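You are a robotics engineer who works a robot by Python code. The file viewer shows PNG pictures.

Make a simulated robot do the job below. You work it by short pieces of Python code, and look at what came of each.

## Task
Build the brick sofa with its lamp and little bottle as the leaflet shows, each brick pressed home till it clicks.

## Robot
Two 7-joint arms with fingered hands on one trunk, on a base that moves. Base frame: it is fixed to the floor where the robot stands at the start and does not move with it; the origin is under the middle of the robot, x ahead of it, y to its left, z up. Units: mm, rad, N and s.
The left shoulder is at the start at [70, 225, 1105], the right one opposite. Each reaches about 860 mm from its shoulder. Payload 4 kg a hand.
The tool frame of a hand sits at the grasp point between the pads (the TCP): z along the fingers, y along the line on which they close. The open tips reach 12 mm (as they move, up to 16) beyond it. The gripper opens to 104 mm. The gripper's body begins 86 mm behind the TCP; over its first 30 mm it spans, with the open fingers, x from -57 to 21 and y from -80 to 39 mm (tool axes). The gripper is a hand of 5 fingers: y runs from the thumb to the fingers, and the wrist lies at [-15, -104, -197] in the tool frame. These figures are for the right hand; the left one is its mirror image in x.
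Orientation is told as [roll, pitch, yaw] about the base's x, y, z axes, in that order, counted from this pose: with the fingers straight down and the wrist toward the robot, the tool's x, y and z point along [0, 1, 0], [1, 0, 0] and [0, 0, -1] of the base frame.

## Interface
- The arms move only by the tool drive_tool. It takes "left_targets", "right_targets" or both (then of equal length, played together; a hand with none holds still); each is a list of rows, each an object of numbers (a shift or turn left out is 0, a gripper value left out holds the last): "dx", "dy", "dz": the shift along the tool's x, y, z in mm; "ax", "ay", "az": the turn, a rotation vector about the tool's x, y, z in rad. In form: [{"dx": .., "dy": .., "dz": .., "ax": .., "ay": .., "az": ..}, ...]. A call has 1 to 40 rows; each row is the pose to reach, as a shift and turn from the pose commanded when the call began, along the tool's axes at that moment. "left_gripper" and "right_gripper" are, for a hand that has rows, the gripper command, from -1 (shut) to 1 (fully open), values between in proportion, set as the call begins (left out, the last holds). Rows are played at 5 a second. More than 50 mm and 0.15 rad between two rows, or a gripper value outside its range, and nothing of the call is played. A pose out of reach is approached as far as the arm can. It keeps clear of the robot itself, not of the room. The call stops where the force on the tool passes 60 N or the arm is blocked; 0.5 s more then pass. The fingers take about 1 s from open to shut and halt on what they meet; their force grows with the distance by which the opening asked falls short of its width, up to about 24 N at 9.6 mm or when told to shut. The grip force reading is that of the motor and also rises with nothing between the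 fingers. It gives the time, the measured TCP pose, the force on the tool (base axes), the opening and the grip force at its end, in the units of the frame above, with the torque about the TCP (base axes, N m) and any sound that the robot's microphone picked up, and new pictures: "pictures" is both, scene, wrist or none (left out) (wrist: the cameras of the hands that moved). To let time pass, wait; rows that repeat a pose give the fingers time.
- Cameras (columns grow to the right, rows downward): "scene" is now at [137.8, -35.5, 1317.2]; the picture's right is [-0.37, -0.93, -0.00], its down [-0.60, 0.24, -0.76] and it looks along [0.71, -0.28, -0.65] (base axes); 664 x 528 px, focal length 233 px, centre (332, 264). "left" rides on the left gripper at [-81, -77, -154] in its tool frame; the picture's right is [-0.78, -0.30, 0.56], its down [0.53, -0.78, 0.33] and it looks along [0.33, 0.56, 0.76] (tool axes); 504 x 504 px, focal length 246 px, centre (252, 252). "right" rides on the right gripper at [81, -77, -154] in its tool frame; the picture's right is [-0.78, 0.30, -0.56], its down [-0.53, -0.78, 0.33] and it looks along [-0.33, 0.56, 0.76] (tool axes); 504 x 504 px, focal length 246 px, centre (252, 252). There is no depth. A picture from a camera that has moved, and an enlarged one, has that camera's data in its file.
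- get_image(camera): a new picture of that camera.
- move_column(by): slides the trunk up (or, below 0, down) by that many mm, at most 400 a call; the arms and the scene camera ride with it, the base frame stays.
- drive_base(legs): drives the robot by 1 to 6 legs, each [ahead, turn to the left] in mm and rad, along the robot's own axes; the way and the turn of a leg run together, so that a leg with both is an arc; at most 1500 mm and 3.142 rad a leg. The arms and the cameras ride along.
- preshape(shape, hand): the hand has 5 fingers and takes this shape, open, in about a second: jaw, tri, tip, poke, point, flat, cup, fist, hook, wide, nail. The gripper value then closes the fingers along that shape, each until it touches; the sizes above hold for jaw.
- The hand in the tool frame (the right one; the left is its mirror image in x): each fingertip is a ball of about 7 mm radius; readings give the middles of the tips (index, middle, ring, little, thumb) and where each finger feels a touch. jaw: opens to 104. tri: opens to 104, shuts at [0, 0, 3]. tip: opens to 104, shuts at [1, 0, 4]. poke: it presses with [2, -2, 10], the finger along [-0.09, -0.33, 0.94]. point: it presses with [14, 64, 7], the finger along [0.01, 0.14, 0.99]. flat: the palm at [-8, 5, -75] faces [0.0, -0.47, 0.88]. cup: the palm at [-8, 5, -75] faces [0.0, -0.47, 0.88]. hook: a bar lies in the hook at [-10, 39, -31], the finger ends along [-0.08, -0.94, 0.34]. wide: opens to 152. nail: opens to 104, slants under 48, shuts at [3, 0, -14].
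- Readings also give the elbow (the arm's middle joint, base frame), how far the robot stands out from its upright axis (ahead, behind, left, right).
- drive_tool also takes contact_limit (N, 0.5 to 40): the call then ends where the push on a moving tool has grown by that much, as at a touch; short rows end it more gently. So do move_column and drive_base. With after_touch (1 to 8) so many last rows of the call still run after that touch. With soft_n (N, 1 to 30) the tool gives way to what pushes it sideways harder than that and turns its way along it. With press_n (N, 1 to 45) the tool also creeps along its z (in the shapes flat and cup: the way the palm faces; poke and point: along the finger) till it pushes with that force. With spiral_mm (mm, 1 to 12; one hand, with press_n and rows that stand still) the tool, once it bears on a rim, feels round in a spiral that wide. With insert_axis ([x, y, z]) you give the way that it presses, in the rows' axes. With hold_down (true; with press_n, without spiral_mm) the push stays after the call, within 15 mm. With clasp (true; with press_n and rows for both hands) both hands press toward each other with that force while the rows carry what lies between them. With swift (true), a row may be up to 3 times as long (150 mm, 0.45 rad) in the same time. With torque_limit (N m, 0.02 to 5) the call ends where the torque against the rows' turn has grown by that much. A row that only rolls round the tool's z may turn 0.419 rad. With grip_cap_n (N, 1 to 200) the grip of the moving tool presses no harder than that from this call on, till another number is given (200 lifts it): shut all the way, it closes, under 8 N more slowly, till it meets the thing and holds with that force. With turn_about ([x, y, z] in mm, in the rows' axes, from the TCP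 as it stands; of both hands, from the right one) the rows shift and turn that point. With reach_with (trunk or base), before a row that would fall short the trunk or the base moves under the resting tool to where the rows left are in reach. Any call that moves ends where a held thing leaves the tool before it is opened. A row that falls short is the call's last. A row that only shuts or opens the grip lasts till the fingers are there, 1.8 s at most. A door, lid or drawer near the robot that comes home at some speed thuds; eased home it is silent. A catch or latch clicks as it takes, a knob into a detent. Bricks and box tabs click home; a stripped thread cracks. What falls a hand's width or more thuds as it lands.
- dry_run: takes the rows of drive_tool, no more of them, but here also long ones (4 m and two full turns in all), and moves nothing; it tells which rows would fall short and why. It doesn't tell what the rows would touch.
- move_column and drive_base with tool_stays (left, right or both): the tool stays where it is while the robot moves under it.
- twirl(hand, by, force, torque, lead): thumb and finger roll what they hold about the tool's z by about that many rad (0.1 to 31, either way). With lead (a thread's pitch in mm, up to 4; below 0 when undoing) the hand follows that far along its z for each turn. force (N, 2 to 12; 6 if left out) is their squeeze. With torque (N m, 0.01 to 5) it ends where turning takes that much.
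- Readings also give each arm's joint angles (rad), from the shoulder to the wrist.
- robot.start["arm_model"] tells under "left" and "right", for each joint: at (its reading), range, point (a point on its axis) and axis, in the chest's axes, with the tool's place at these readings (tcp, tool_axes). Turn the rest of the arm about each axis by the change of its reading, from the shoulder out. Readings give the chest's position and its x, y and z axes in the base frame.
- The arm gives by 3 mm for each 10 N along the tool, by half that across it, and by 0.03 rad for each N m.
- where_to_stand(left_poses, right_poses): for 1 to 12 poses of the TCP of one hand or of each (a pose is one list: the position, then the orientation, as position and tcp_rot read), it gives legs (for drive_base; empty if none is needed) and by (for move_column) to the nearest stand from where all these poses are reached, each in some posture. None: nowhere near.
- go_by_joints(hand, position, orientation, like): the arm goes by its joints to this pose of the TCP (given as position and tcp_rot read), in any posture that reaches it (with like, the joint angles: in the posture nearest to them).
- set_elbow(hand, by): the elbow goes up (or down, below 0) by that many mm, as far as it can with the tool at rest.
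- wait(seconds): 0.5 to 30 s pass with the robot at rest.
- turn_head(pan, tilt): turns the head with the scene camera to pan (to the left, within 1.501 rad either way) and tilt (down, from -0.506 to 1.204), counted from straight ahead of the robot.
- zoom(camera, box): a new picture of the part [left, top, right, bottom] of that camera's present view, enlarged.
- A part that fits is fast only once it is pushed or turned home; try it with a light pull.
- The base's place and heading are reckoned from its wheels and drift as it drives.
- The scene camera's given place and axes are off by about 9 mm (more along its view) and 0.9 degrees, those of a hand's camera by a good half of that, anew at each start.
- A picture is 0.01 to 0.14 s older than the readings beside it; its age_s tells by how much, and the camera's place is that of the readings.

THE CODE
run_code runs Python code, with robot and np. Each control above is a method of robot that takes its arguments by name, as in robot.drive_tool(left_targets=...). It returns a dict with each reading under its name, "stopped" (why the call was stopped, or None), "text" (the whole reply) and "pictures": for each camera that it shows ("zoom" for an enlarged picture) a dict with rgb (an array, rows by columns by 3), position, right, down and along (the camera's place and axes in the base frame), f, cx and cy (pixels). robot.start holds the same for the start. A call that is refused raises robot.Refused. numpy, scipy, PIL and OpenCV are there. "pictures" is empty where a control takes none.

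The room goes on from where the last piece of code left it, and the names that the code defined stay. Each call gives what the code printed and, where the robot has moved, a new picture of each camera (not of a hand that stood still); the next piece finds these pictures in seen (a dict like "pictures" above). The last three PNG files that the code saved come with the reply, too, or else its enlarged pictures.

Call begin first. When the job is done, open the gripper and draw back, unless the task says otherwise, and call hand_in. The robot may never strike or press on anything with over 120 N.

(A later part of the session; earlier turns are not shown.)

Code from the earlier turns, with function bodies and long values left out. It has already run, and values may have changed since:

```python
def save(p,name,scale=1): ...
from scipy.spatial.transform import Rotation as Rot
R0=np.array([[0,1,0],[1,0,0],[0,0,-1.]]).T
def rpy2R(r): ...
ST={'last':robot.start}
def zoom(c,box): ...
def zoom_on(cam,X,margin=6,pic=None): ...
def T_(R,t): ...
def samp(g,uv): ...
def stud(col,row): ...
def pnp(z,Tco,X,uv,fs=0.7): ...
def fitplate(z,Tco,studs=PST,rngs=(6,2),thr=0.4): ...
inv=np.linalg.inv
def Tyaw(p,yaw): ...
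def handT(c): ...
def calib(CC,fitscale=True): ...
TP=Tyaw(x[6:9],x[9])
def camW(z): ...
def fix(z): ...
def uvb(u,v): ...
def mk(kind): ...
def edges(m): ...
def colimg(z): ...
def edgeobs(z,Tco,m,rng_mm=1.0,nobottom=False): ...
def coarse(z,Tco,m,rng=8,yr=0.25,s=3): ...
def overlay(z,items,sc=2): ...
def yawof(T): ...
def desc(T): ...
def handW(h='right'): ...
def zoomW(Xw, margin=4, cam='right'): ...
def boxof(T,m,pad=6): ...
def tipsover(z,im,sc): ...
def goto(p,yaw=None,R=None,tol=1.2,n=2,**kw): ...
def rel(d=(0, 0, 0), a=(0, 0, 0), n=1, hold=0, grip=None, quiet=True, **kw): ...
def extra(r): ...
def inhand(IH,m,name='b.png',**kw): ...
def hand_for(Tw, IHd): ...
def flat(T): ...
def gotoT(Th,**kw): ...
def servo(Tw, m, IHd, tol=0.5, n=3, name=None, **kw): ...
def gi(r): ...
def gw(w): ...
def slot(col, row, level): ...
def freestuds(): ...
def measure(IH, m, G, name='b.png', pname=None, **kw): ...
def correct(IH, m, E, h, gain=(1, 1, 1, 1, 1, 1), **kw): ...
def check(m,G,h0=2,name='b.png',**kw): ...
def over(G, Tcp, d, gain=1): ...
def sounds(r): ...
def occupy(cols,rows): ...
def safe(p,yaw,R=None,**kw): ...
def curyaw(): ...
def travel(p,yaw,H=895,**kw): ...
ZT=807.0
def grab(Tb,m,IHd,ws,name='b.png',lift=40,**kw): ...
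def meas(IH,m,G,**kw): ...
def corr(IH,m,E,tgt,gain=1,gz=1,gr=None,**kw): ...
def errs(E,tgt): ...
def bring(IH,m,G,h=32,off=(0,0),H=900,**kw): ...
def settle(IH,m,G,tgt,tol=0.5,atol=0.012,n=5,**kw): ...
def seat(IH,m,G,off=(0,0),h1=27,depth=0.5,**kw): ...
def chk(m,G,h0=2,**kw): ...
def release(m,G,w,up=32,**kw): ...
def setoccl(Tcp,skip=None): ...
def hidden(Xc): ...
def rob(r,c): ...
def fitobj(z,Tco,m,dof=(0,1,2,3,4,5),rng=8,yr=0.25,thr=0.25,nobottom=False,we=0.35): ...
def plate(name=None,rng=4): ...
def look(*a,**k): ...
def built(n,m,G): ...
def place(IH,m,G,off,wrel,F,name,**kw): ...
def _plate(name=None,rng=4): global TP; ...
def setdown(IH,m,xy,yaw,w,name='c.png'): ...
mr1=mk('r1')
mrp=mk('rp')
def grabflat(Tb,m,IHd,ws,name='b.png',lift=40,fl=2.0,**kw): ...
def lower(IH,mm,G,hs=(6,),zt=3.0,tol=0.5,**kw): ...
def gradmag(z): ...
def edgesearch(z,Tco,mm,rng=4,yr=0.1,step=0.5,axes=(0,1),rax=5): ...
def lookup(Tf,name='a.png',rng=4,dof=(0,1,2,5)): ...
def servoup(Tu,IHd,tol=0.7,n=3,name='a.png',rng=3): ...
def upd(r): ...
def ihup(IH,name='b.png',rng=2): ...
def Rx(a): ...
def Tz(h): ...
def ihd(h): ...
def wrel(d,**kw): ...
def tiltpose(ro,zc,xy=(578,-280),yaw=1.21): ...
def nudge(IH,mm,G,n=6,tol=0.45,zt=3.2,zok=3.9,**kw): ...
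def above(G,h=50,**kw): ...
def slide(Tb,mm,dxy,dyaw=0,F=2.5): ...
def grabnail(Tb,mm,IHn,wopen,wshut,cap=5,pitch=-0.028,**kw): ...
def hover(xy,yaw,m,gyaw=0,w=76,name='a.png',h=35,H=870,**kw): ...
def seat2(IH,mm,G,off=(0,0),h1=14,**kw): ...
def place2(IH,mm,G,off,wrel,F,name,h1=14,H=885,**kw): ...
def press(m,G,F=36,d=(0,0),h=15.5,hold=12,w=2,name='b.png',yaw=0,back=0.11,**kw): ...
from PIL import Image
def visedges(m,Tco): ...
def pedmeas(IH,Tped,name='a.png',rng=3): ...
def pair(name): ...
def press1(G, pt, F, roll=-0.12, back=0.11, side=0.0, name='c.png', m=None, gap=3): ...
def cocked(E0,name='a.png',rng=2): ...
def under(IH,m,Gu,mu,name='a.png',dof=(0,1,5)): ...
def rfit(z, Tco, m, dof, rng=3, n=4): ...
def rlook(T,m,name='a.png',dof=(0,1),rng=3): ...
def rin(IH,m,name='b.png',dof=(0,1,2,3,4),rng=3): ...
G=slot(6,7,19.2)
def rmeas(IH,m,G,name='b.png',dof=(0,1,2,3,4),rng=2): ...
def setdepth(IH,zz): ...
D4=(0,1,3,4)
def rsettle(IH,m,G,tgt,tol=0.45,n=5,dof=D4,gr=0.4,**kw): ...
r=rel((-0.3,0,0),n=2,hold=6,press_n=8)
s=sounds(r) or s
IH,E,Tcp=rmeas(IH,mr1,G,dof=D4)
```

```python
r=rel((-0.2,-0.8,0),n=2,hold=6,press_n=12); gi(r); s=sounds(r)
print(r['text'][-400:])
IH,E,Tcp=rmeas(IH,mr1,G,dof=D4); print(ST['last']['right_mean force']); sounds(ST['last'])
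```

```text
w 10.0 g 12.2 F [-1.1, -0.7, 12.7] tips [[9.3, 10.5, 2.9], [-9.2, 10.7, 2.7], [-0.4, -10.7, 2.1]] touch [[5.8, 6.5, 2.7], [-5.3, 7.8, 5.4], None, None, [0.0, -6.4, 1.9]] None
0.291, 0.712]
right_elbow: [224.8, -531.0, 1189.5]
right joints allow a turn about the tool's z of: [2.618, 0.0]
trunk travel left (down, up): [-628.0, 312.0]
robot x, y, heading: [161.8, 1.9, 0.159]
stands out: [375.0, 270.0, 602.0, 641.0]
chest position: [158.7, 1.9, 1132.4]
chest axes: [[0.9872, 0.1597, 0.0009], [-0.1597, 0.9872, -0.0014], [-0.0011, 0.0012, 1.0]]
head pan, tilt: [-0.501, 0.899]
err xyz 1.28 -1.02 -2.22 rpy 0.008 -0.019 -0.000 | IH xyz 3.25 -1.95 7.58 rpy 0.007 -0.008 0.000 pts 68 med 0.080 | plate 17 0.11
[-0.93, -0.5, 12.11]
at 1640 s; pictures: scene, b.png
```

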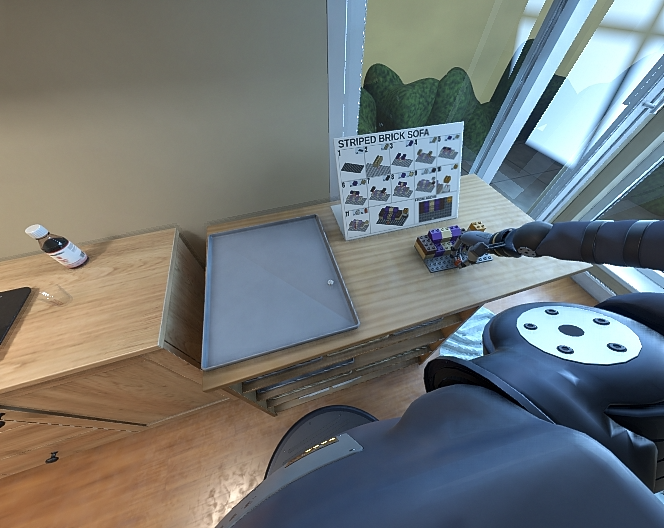

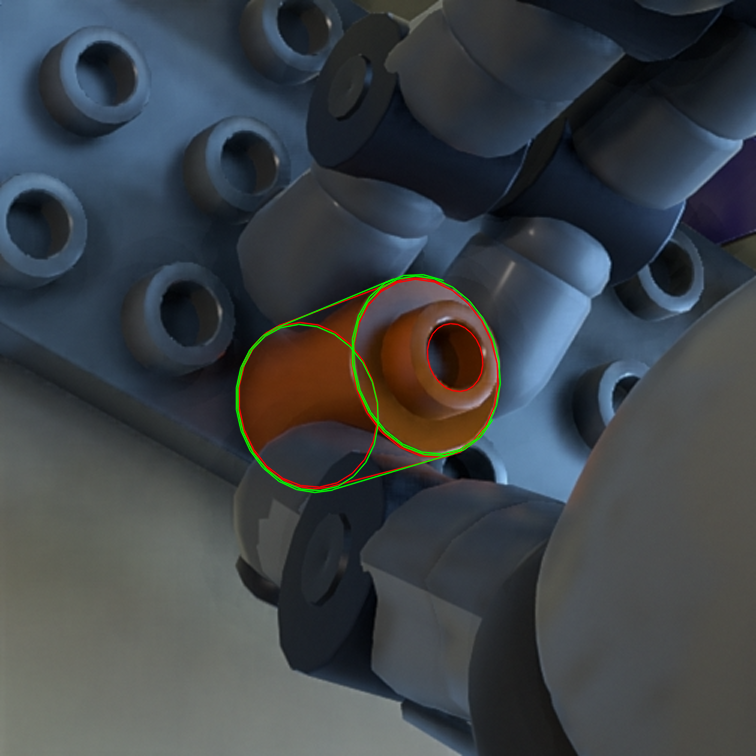

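```python
SL=[]
def upd(r):
    if 'right_position' in r: ST['last']=r
    o=[l for l in r.get('text','').split('\n') if 'heard' in l]
    if o: SL.append((r.get('clock'),o)); print('HEARD',r.get('clock'),o)
    return r
r=rel(hold=4,press_n=16); gi(r)
r=rel((0,0,5),n=3); gi(r)
r=rel(grip=gw(26),hold=3,grip_cap_n=200); r=rel((0,0,30),n=3)
def rchk(m,G,name='a.png',h0=0):
    upd(robot.wait(seconds=0.5)); Tcp,n,e=plate(); z=zoomW(boxof(TP@G,m,8)); out=None
    for dof in [(2,),(0,1,2),(2,3,4)]:
        Tco,info=rfit(z,Tcp@G@Tz(h0),m,dof,0); print(dof,desc(inv(G)@inv(Tcp)@Tco),info)
        if out is None: out=Tco
    Image.fromarray(overlay(z,[(Tcp@G,m,(0,255,0))],1.5)).save(name); return inv(G)@inv(Tcp)@out
E=rchk(mr1,G)
```

```text
w 10.0 g 12.8 F [-2.1, 0.2, 14.6] tips [[9.3, 10.5, 2.9], [-9.2, 10.7, 2.7], [-0.4, -10.7, 2.1]] touch [[6.7, 6.4, 3.0], [-5.8, 8.4, 6.6], None, None, [0.4, -5.5, 1.7]] None
w 9.9 g 11.3 F [0.2, -2.2, 4.8] tips [[9.3, 10.5, 2.9], [-9.2, 10.7, 2.7], [-0.4, -10.7, 2.1]] touch [[6.2, 6.7, 3.3], [-5.8, 8.2, 5.1], None, None, [0.7, -6.1, 2.3]] None
PLATE changed? [ 6.9  -1.36 -1.7 ] 22
(2,) xyz 0.00 -0.00 -0.01 rpy 0.000 0.000 0.000 pts 71 med 0.122
(0, 1, 2) xyz 1.06 -0.94 -2.14 rpy 0.000 0.000 0.000 pts 78 med 0.125
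(2, 3, 4) xyz 0.00 -0.00 -0.12 rpy -0.007 -0.015 0.000 pts 81 med 0.068
at 1646 s; pictures: scene, right, a.png
```

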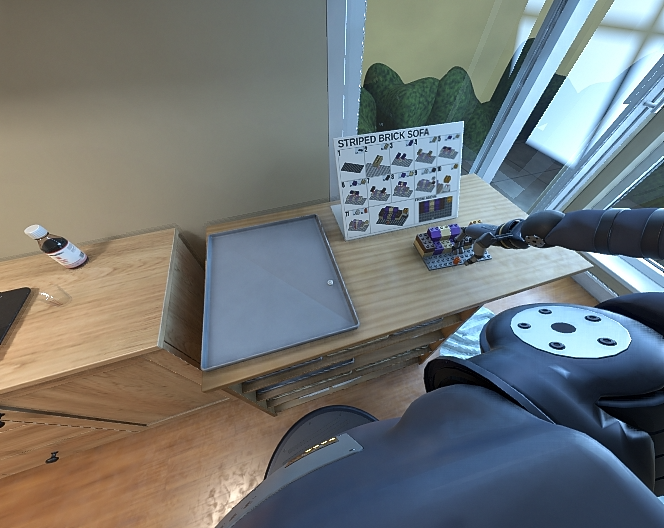

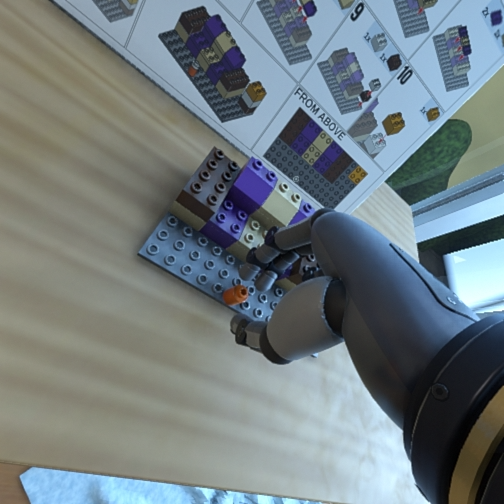

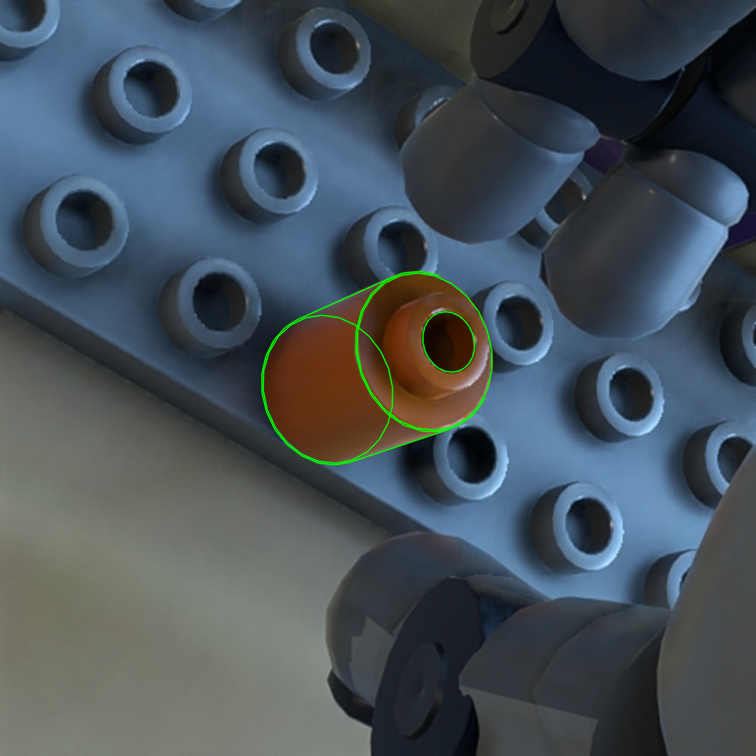

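```python
print(desc(TP))
ok=press1(G,(0,0,0),20,roll=0.0,back=0.1,m=mr1)
E=rchk(mr1,G); print(desc(TP),SL)
```

```text
xyz 627.25 -537.98 789.26 rpy 0.000 0.000 -0.124
index [ 3.2  6.7 -4.2]
w 0.0 g 24.2 F [0.7, -1.3, 5.2] tips [[7.8, 1.5, 2.6], [-8.7, 0.9, 2.1], [0.8, 1.4, -0.1]] touch None None
tips in part frame [[1.9, -1.3, 8.4], [1.2, -17.8, 9.0], [1.7, -8.3, 11.2]]
w 0.0 g 23.9 F [3.6, -5.6, 20.0] tips [[8.1, 0.9, 3.1], [-8.7, 0.9, 2.1], [-1.1, 0.9, -0.5]] touch None None
tips in part frame [[2.0, -0.6, 7.6], [1.9, -17.4, 8.6], [1.9, -9.8, 11.2]]
NO CLICK
(2,) xyz -0.00 0.00 -0.04 rpy -0.000 0.000 -0.000 pts 74 med 0.078
(0, 1, 2) xyz 0.26 -0.20 -0.66 rpy -0.000 0.000 -0.000 pts 76 med 0.092
(2, 3, 4) xyz 0.00 -0.00 -0.20 rpy -0.003 -0.009 0.000 pts 80 med 0.060
xyz 627.01 -537.31 790.73 rpy 0.000 0.000 -0.125 []
at 1660 s; pictures: scene, right, c.png, a.png
```

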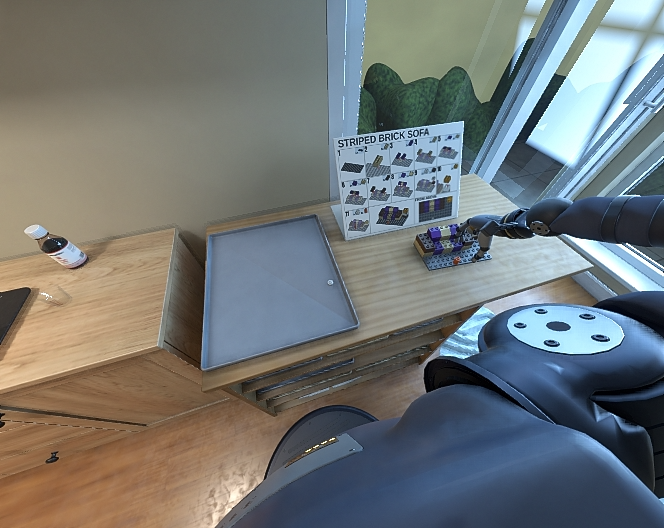

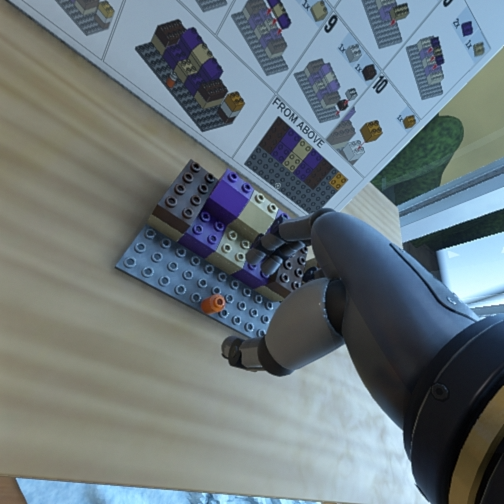

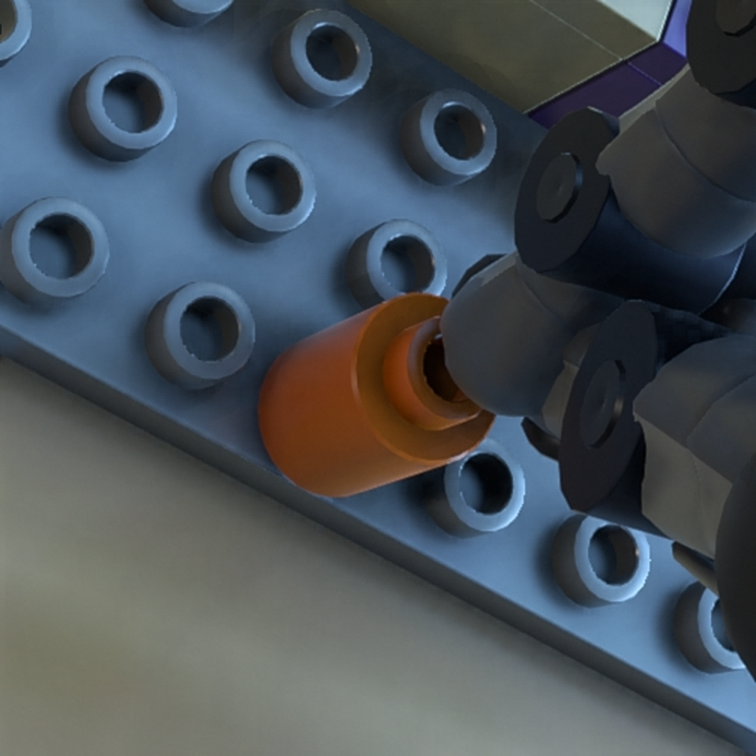

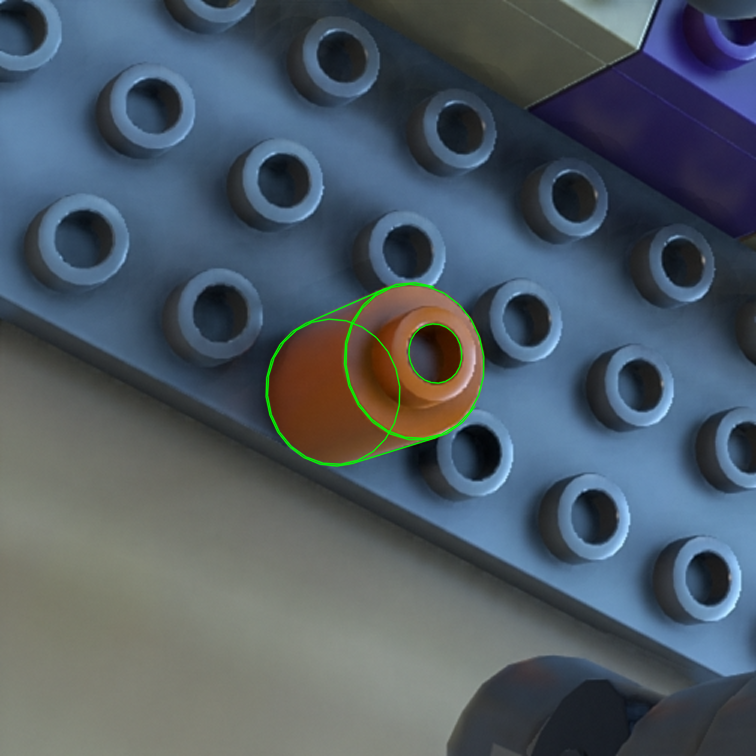

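```python
built('or1',mr1,G)
travel([632,-134,840],0.3,H=890)
print(ST['last']['right_joint angles'],ST['last']['right_elbow'])
r=upd(robot.preshape(shape='nail',hand='right'))
for w in (42,26,15,8,26):
    r=rel(grip=gw(w),hold=4); gi(r)
    if w in(15,): save(zoom('right',[200,250,300,350]),'b.png',1.5)
Tw,IH=rlook(Tyaw([632,-134,ZT-12.8],0),mrp,name='a.png',rng=8)
z=zoom_on('scene',[handW()[:3,3]+d for d in ([40,40,40],[-40,-40,-60])],10); save(z,'c.png',1.3)
```

```text
[0.904, 1.11, -1.19, 2.328, 0.648, -1.269, 1.093] [440.8, -469.7, 1034.0]
w 41.9 g 0.1 F [1.0, -0.2, 0.3] tips [[0.8, 28.7, -14.1], [-9.0, -3.5, -47.0], [1.4, -29.1, -14.5]] touch None None
w 26.4 g 0.1 F [-0.2, 0.9, 0.5] tips [[1.8, 21.3, -14.1], [-9.0, -3.5, -47.0], [1.7, -21.0, -15.0]] touch None None
w 15.0 g 0.1 F [0.5, -0.2, 1.0] tips [[2.3, 15.0, -13.8], [-9.0, -3.5, -47.0], [3.1, -15.0, -15.1]] touch None None
w 8.3 g 0.0 F [-1.1, 0.5, 0.7] tips [[3.1, 11.4, -13.2], [-9.0, -3.5, -47.0], [2.8, -11.8, -15.6]] touch None None
w 24.5 g 0.1 F [-0.4, -0.2, 0.9] tips [[2.3, 20.6, -12.7], [-9.0, -3.5, -47.0], [3.2, -21.2, -15.4]] touch None None
rlook xyz 636.80 -135.85 794.20 rpy 0.000 0.000 0.000 | IH xyz 3.07 -5.78 -43.44 rpy -0.000 -0.001 -0.306 pts 71 med 0.045
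at 1677 s; pictures: scene, right, b.png, a.png, c.png
```

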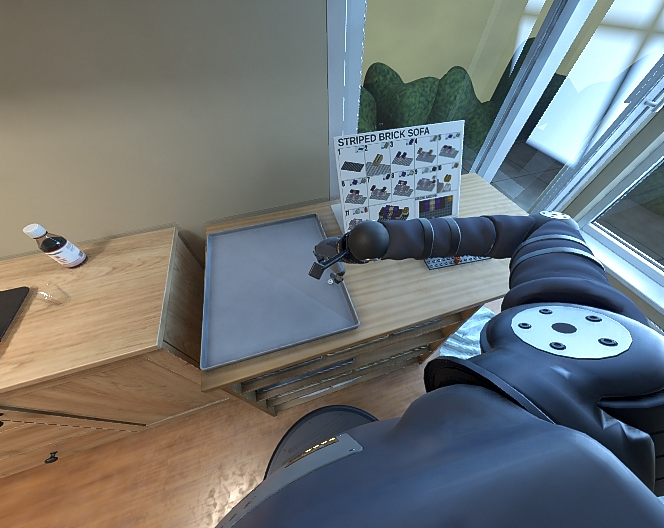

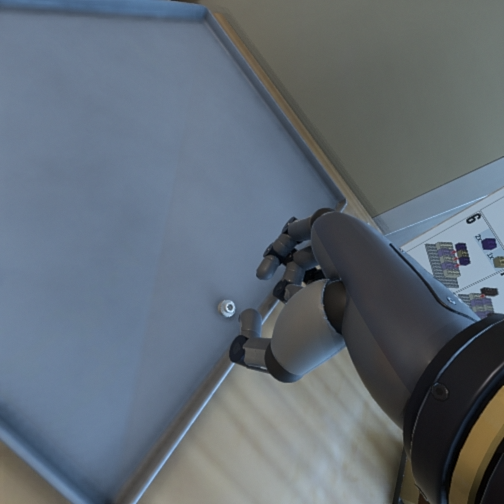

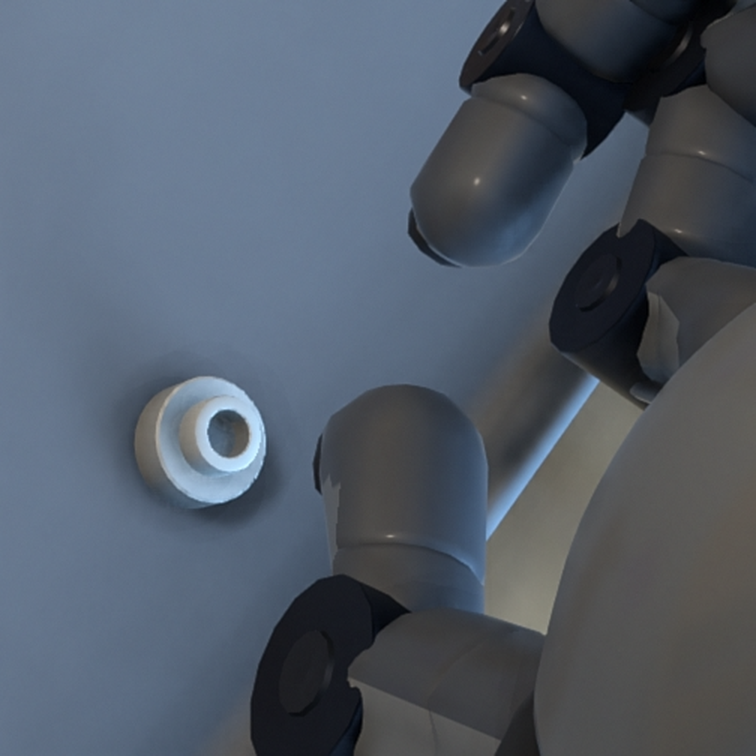

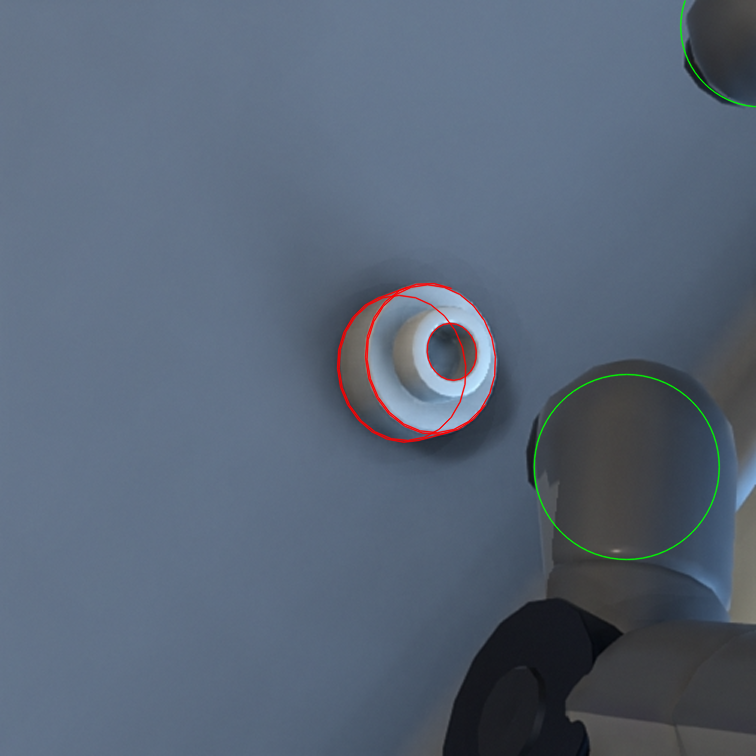

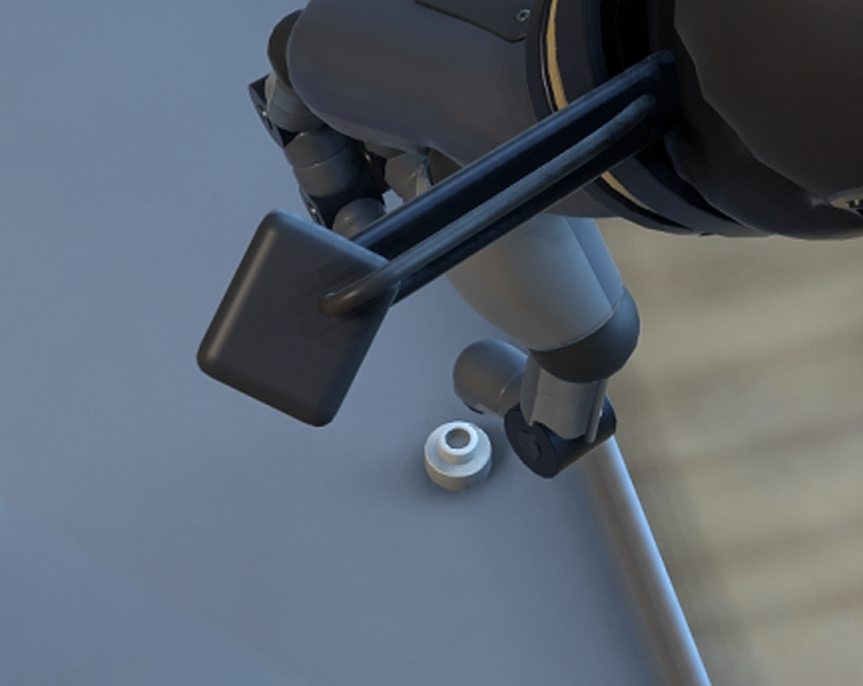

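```python
Tw=Tyaw(Tw[:3,3],0.05); IHn=Tyaw([0,2.7,17.5],0)
Th=hand_for(Tw,Tz(-22)@IHn); safe(Th[:3,3],None,R=Th[:3,:3])
r=rel((0,0,0),(0,-0.04,0))
for h in (-14,-14,-5,-5):
    Tw,IH=rlook(Tyaw([*Tw[:2,3],794.3],0.05),mrp); 
    Rh=handW()[:3,:3]@R0.T; pw=Rh@(IH[:3,3]-[0,2.7,17.5+h]); d=Rh.T@pw
    if np.abs(d).max()<0.8: continue
    r=rel(d*(1 if np.abs(d).max()>2 else 0.7),n=max(1,int(abs(d[2])/3)),contact_limit=1.5); assert not r['stopped']
Tw,IH=rlook(Tw,mrp); gi(ST['last'])
z=zoom_on('scene',[handW()[:3,3]+d for d in ([40,40,40],[-40,-40,-20])],10); save(z,'c.png',1.3)
```

```text
rlook xyz 637.29 -136.72 794.30 rpy 0.000 0.000 0.050 | IH xyz 0.93 2.75 -5.87 rpy -0.004 0.042 -0.003 pts 67 med 0.043
rlook xyz 638.50 -136.13 794.30 rpy 0.000 0.000 0.050 | IH xyz 0.05 0.51 2.95 rpy -0.003 0.042 0.000 pts 59 med 0.084
rlook xyz 637.61 -136.34 794.30 rpy 0.000 0.000 0.050 | IH xyz -1.28 3.44 5.72 rpy -0.002 0.041 -0.001 pts 66 med 0.037
rlook xyz 638.01 -137.50 794.30 rpy -0.000 0.000 0.050 | IH xyz 1.78 3.97 11.24 rpy -0.003 0.041 -0.001 pts 72 med 0.076
rlook xyz 638.02 -135.41 794.30 rpy -0.000 0.000 0.050 | IH xyz 0.66 3.81 13.93 rpy -0.002 0.041 -0.002 pts 64 med 0.030
w 24.5 g 0.1 F [0.7, 0.1, 0.0] tips [[2.3, 20.6, -12.7], [-9.0, -3.5, -47.0], [3.2, -21.2, -15.4]] touch None None
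at 1684 s; pictures: scene, right, a.png, c.png
```

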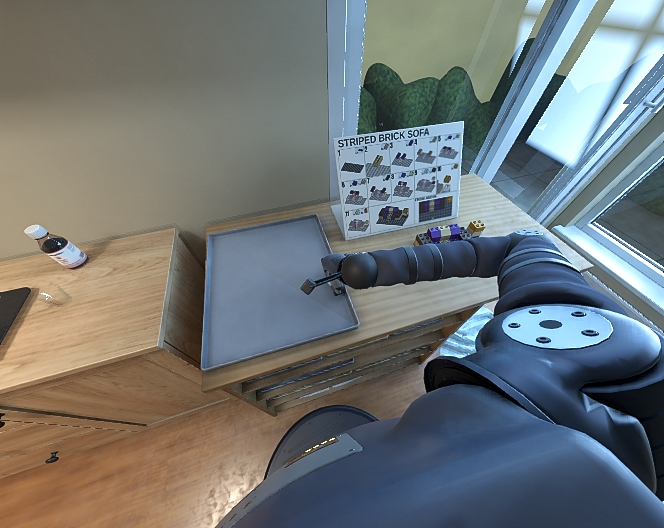

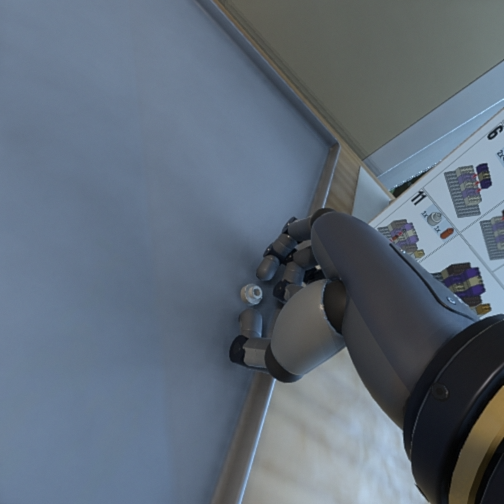

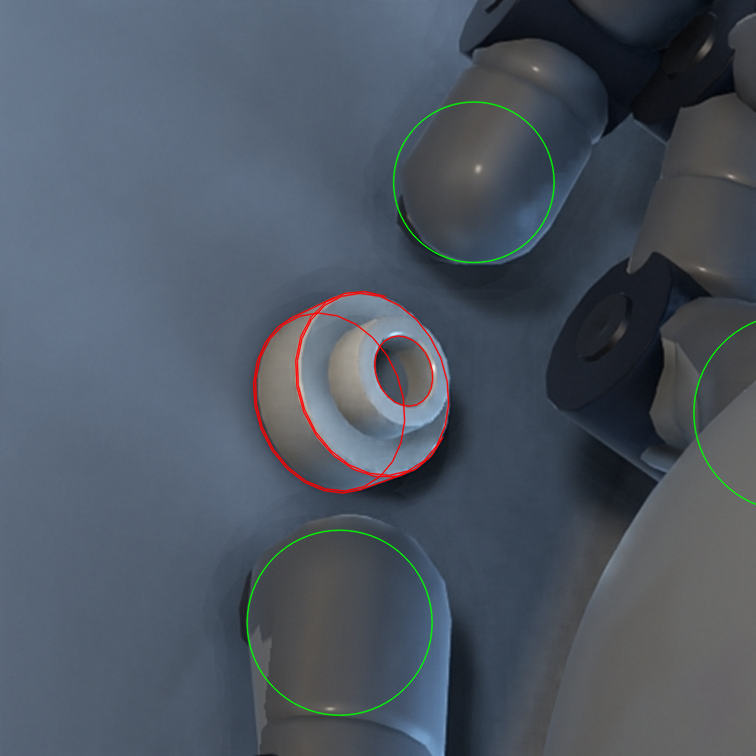

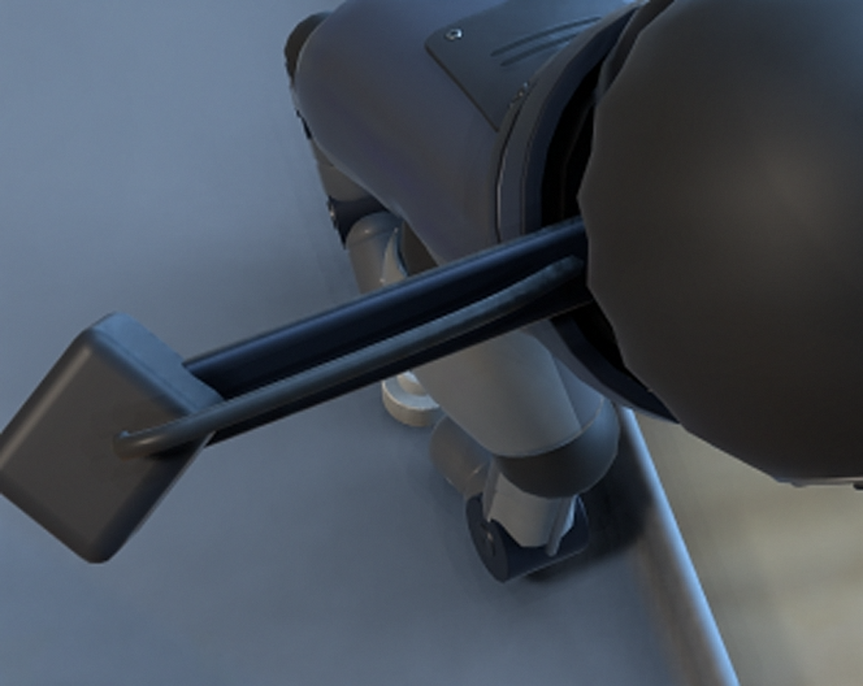

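```python
r=rel((0.3,0.5,0),n=1,hold=7,press_n=3); gi(r); print(r['right_position'])
I0=Tyaw([0.3,3,17.5],0)@T_(Rot.from_euler('y',0.04).as_matrix(),[0,0,0])
IH=rin(I0,mrp,'a.png',dof=(0,1)); _=rin(IH,mrp,None,dof=(0,1,2),rng=0)
```

```text
w 25.9 g 0.1 F [0.6, -0.1, 3.2] tips [[2.3, 20.6, -12.7], [-9.0, -3.5, -47.0], [1.2, -20.7, -15.4]] touch [None, None, None, None, [-1.4, -22.5, -8.4]] None
[638.4, -138.6, 778.1]
rin xyz -0.10 2.68 17.52 rpy 0.000 0.040 -0.000 pts 63 med 0.037
rin xyz -0.09 2.66 17.49 rpy 0.000 0.040 -0.000 pts 63 med 0.042
at 1686 s; pictures: scene, right, a.png
```

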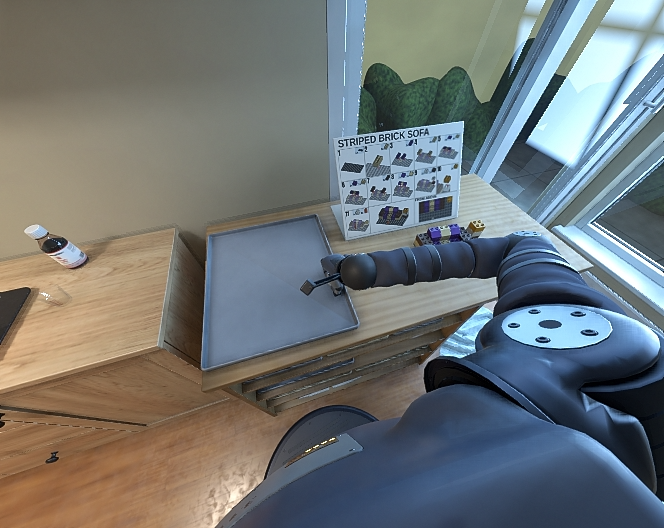

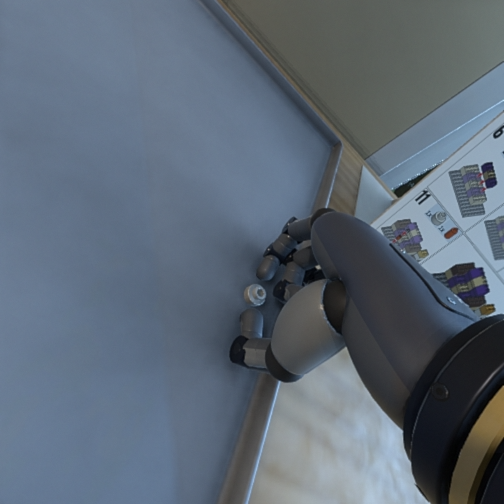

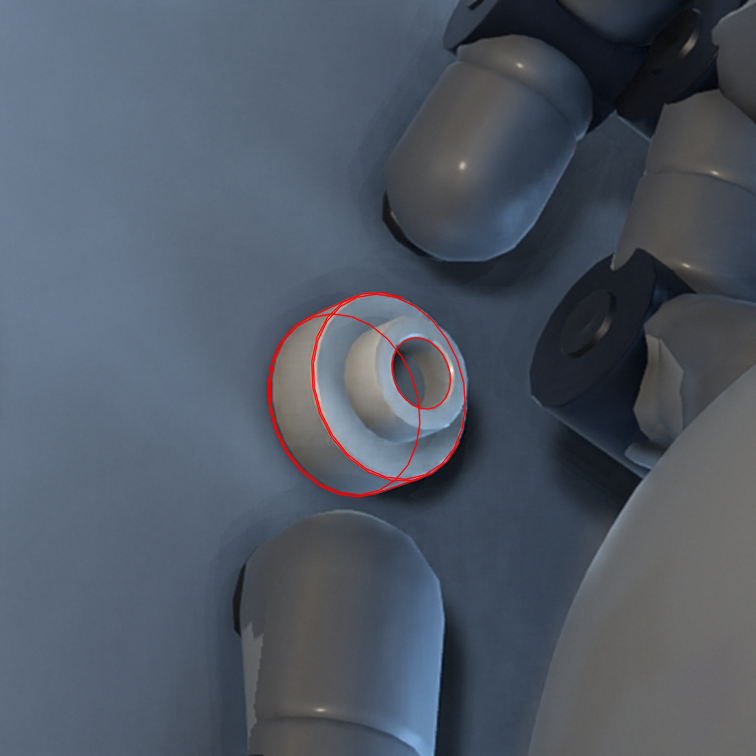

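```python
r=rel(grip=gw(9),hold=6,grip_cap_n=4,press_n=2.5); gi(r)
IH=rin(IH,mrp,'a.png',dof=(0,1,3,4))
z=zoom_on('scene',[handW()[:3,3]+d for d in ([40,40,40],[-40,-40,-20])],10); save(z,'c.png',1.3)
```

```text
w 11.6 g 3.9 F [0.2, 0.2, 2.7] tips [[2.6, 12.2, -14.1], [-7.7, -4.3, -54.4], [3.3, -15.5, -15.9]] touch [[4.2, 6.9, -12.2], None, None, None, [3.3, -9.4, -13.0]] None
rin xyz -0.47 2.44 17.53 rpy -0.033 -0.004 0.001 pts 57 med 0.044
at 1688 s; pictures: scene, right, a.png, c.png
```

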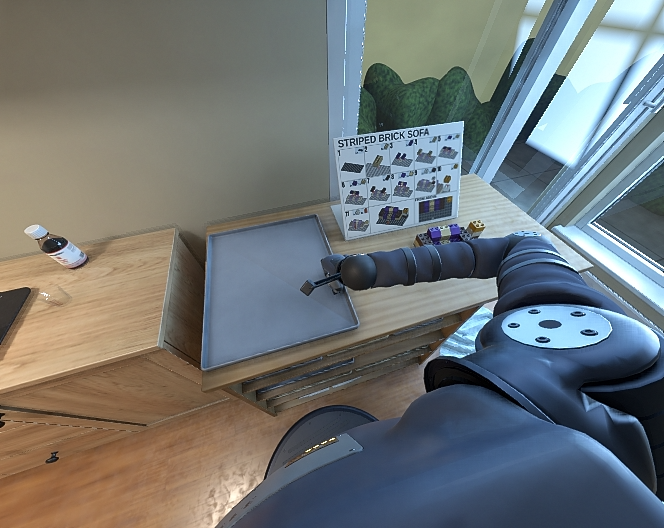

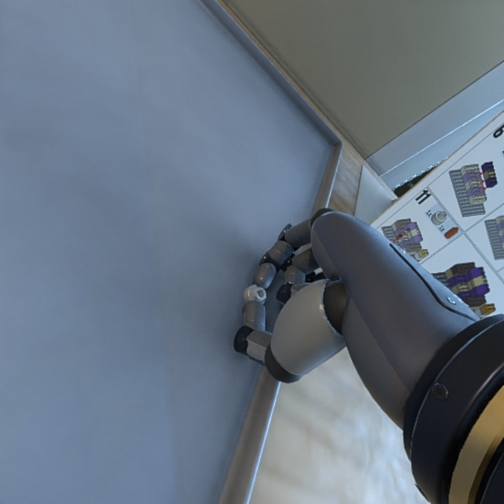

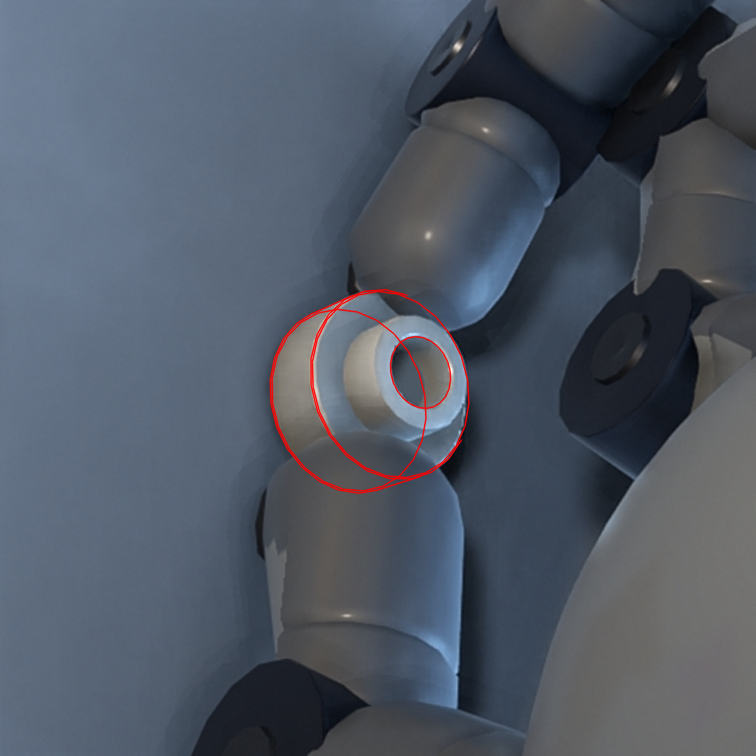

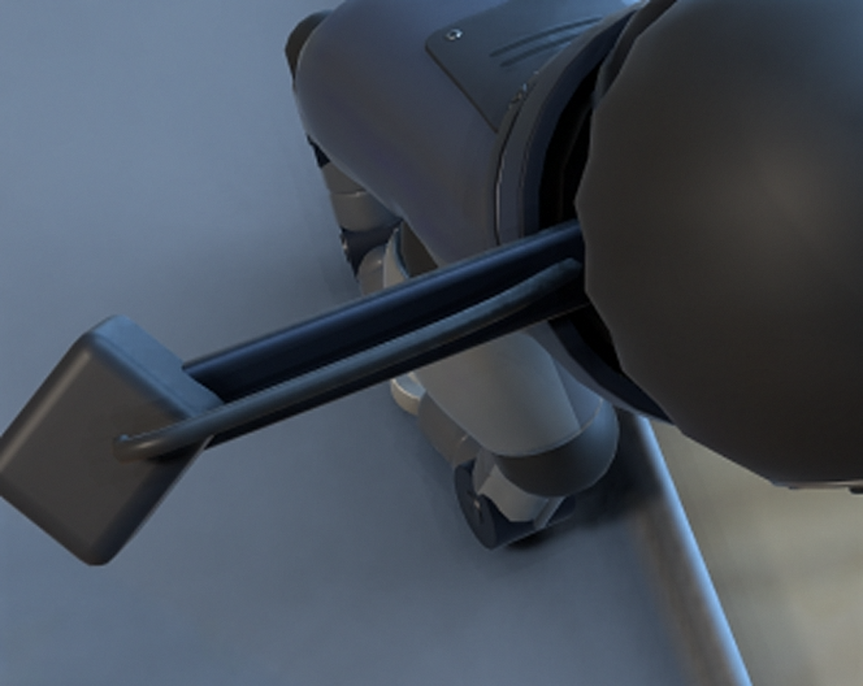

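```python
r=rel((0,0,4),n=4); gi(r); IH=rin(IH,mrp,'a.png',dof=(0,1,3,4)); print(r['right_position'])
r=upd(robot.wait(seconds=6)); gi(r); IH=rin(IH,mrp,'b.png',dof=(0,1,3,4)); _=rin(IH,mrp,None,rng=0)
```

```text
w 11.4 g 4.5 F [-0.2, 0.1, -0.3] tips [[2.6, 12.2, -14.1], [-7.7, -4.3, -54.4], [2.8, -13.8, -16.0]] touch [[3.0, 5.9, -10.0], None, None, None, [2.1, -8.6, -8.9]] None
rin xyz -2.44 3.59 17.48 rpy -0.042 -0.106 0.004 pts 50 med 0.031
[639.5, -139.1, 780.1]
w 11.4 g 4.0 F [-0.5, 0.5, -0.5] tips [[2.6, 12.2, -14.1], [-7.7, -4.3, -54.4], [2.8, -13.8, -16.0]] touch [[3.0, 6.1, -10.5], None, None, None, [2.3, -9.8, -9.2]] None
rin xyz -2.44 3.57 17.48 rpy -0.040 -0.107 0.004 pts 49 med 0.030
rin xyz -0.94 2.01 14.58 rpy -0.010 -0.095 0.004 pts 47 med 0.024
at 1695 s; pictures: scene, right, a.png, b.png
```

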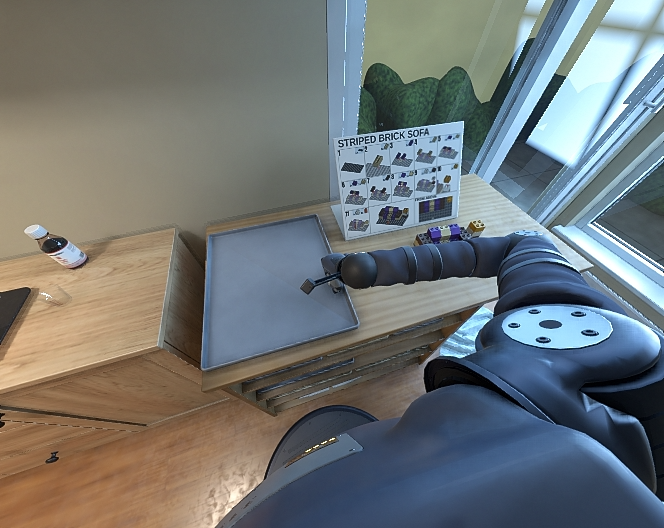

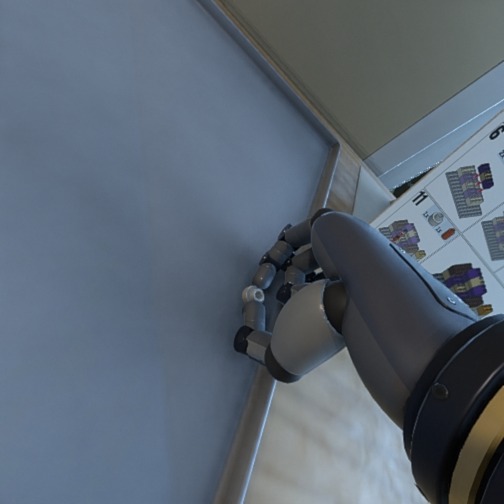

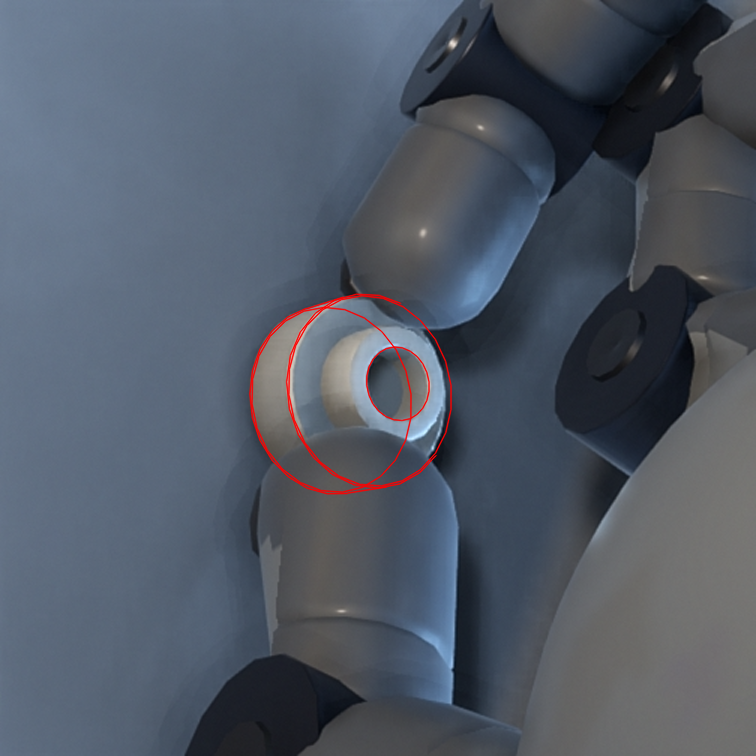

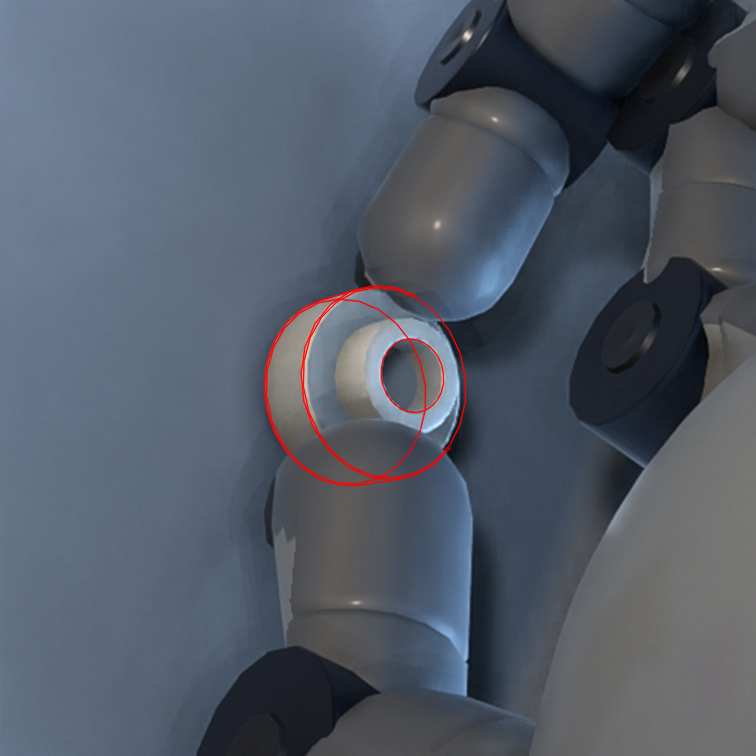

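```python
IH=setdepth(IH,14.6)
r=rel((0,0,3),n=4); gi(r); IH=rin(IH,mrp,'a.png'); print(r['right_position'])
```

```text
w 11.4 g 4.2 F [0.2, 0.3, 0.1] tips [[2.6, 12.2, -14.1], [-7.7, -4.3, -54.4], [2.8, -13.8, -16.0]] touch [[3.2, 6.1, -10.0], None, None, None, [1.9, -9.1, -8.8]] None
rin xyz -1.05 2.07 14.67 rpy -0.010 -0.099 0.004 pts 47 med 0.021
[636.9, -138.5, 782.4]
at 1696 s; pictures: scene, a.png
```

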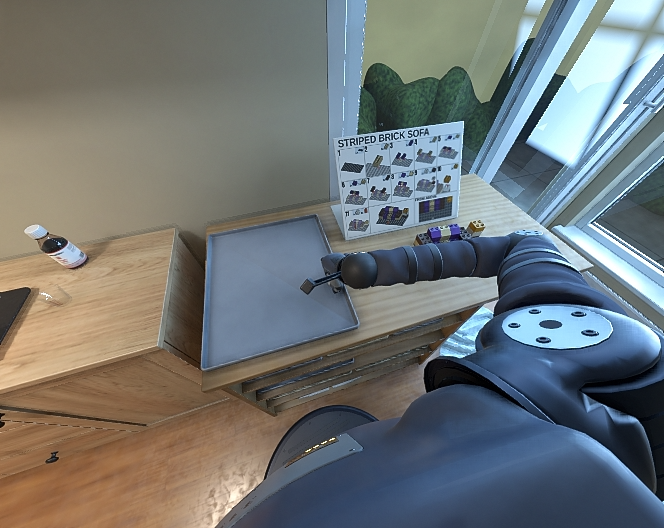

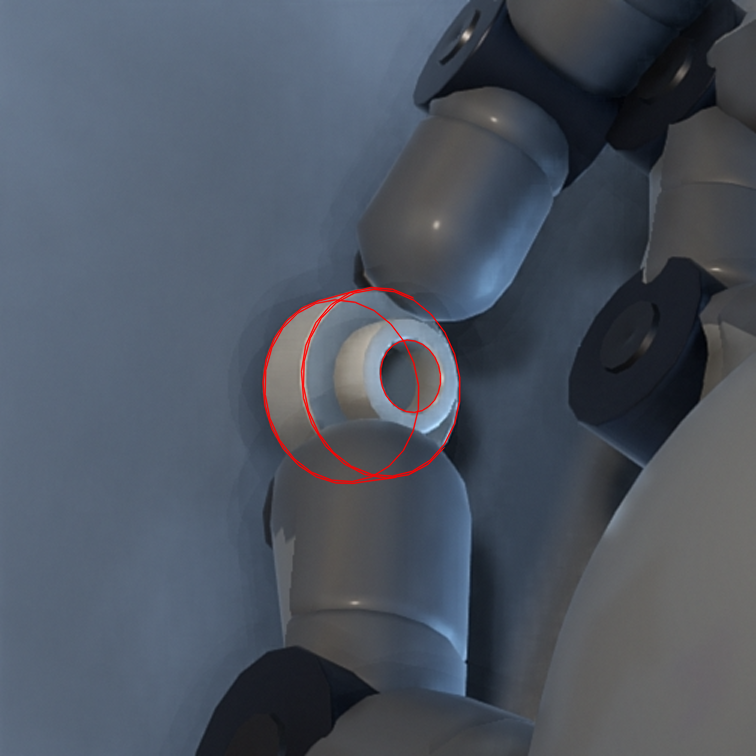

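```python
r=wrel((0,0,60),n=8); gi(r); IH=rin(setdepth(IH,14.65),mrp,None,dof=D4)
G=slot(6,7,25.6)@Tyaw([0,0,0],1.35)
for p,yw in (([625,-200,850],0.3),([600,-320,850],0.6),([578,-430,850],0.9)):
    safe(np.array(p,float),None,R=rpy2R([0,0.03,yw]),step=25,astep=0.08)
print(ST['last']['right_joint angles'])
IH=rin(IH,mrp,None,dof=D4)
Th=hand_for(TP@G@Tz(30),IH); safe(Th[:3,3],None,R=Th[:3,:3],step=25,astep=0.08); gi(ST['last'])
print(ST['last']['right_joint angles'],ST['last']['right_elbow'])
IH,E,Tcp=rmeas(IH,mrp,G,dof=D4)
_=rmeas(IH,mrp,G,name=None,rng=0)
```

```text
w 10.1 g 2.8 F [0.3, -0.3, -0.5] tips [[3.2, 10.2, -13.5], [-7.7, -4.3, -54.4], [2.0, -14.8, -14.8]] touch [[2.2, 4.8, -8.7], None, None, None, [0.9, -10.0, -7.0]] None
rin xyz -2.91 1.95 14.47 rpy 0.015 -0.155 0.004 pts 46 med 0.016
[0.949, 1.887, -1.396, 1.868, 2.26, -0.742, -1.147]
rin xyz -2.38 2.61 14.56 rpy 0.029 -0.080 0.006 pts 45 med 0.038
w 9.7 g 1.7 F [-0.2, 0.2, -0.5] tips [[3.3, 11.3, -12.6], [-8.0, -4.4, -50.9], [2.7, -15.3, -14.6]] touch [[2.6, 6.2, -10.9], None, None, None, [2.3, -10.7, -8.1]] None
[0.995, 1.768, -1.422, 1.484, 2.339, -1.103, -1.642] [281.8, -540.4, 1158.1]
err xyz -1.50 2.86 32.90 rpy 0.001 0.019 -0.000 | IH xyz -2.38 2.67 14.56 rpy 0.025 -0.072 0.006 pts 43 med 0.036 | plate 35 0.05
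err xyz -0.20 1.38 28.95 rpy 0.081 0.047 0.000 | IH xyz -0.41 0.31 10.63 rpy 0.106 -0.044 0.007 pts 49 med 0.038 | plate 35 0.06
at 1705 s; pictures: scene, right, b.png
```

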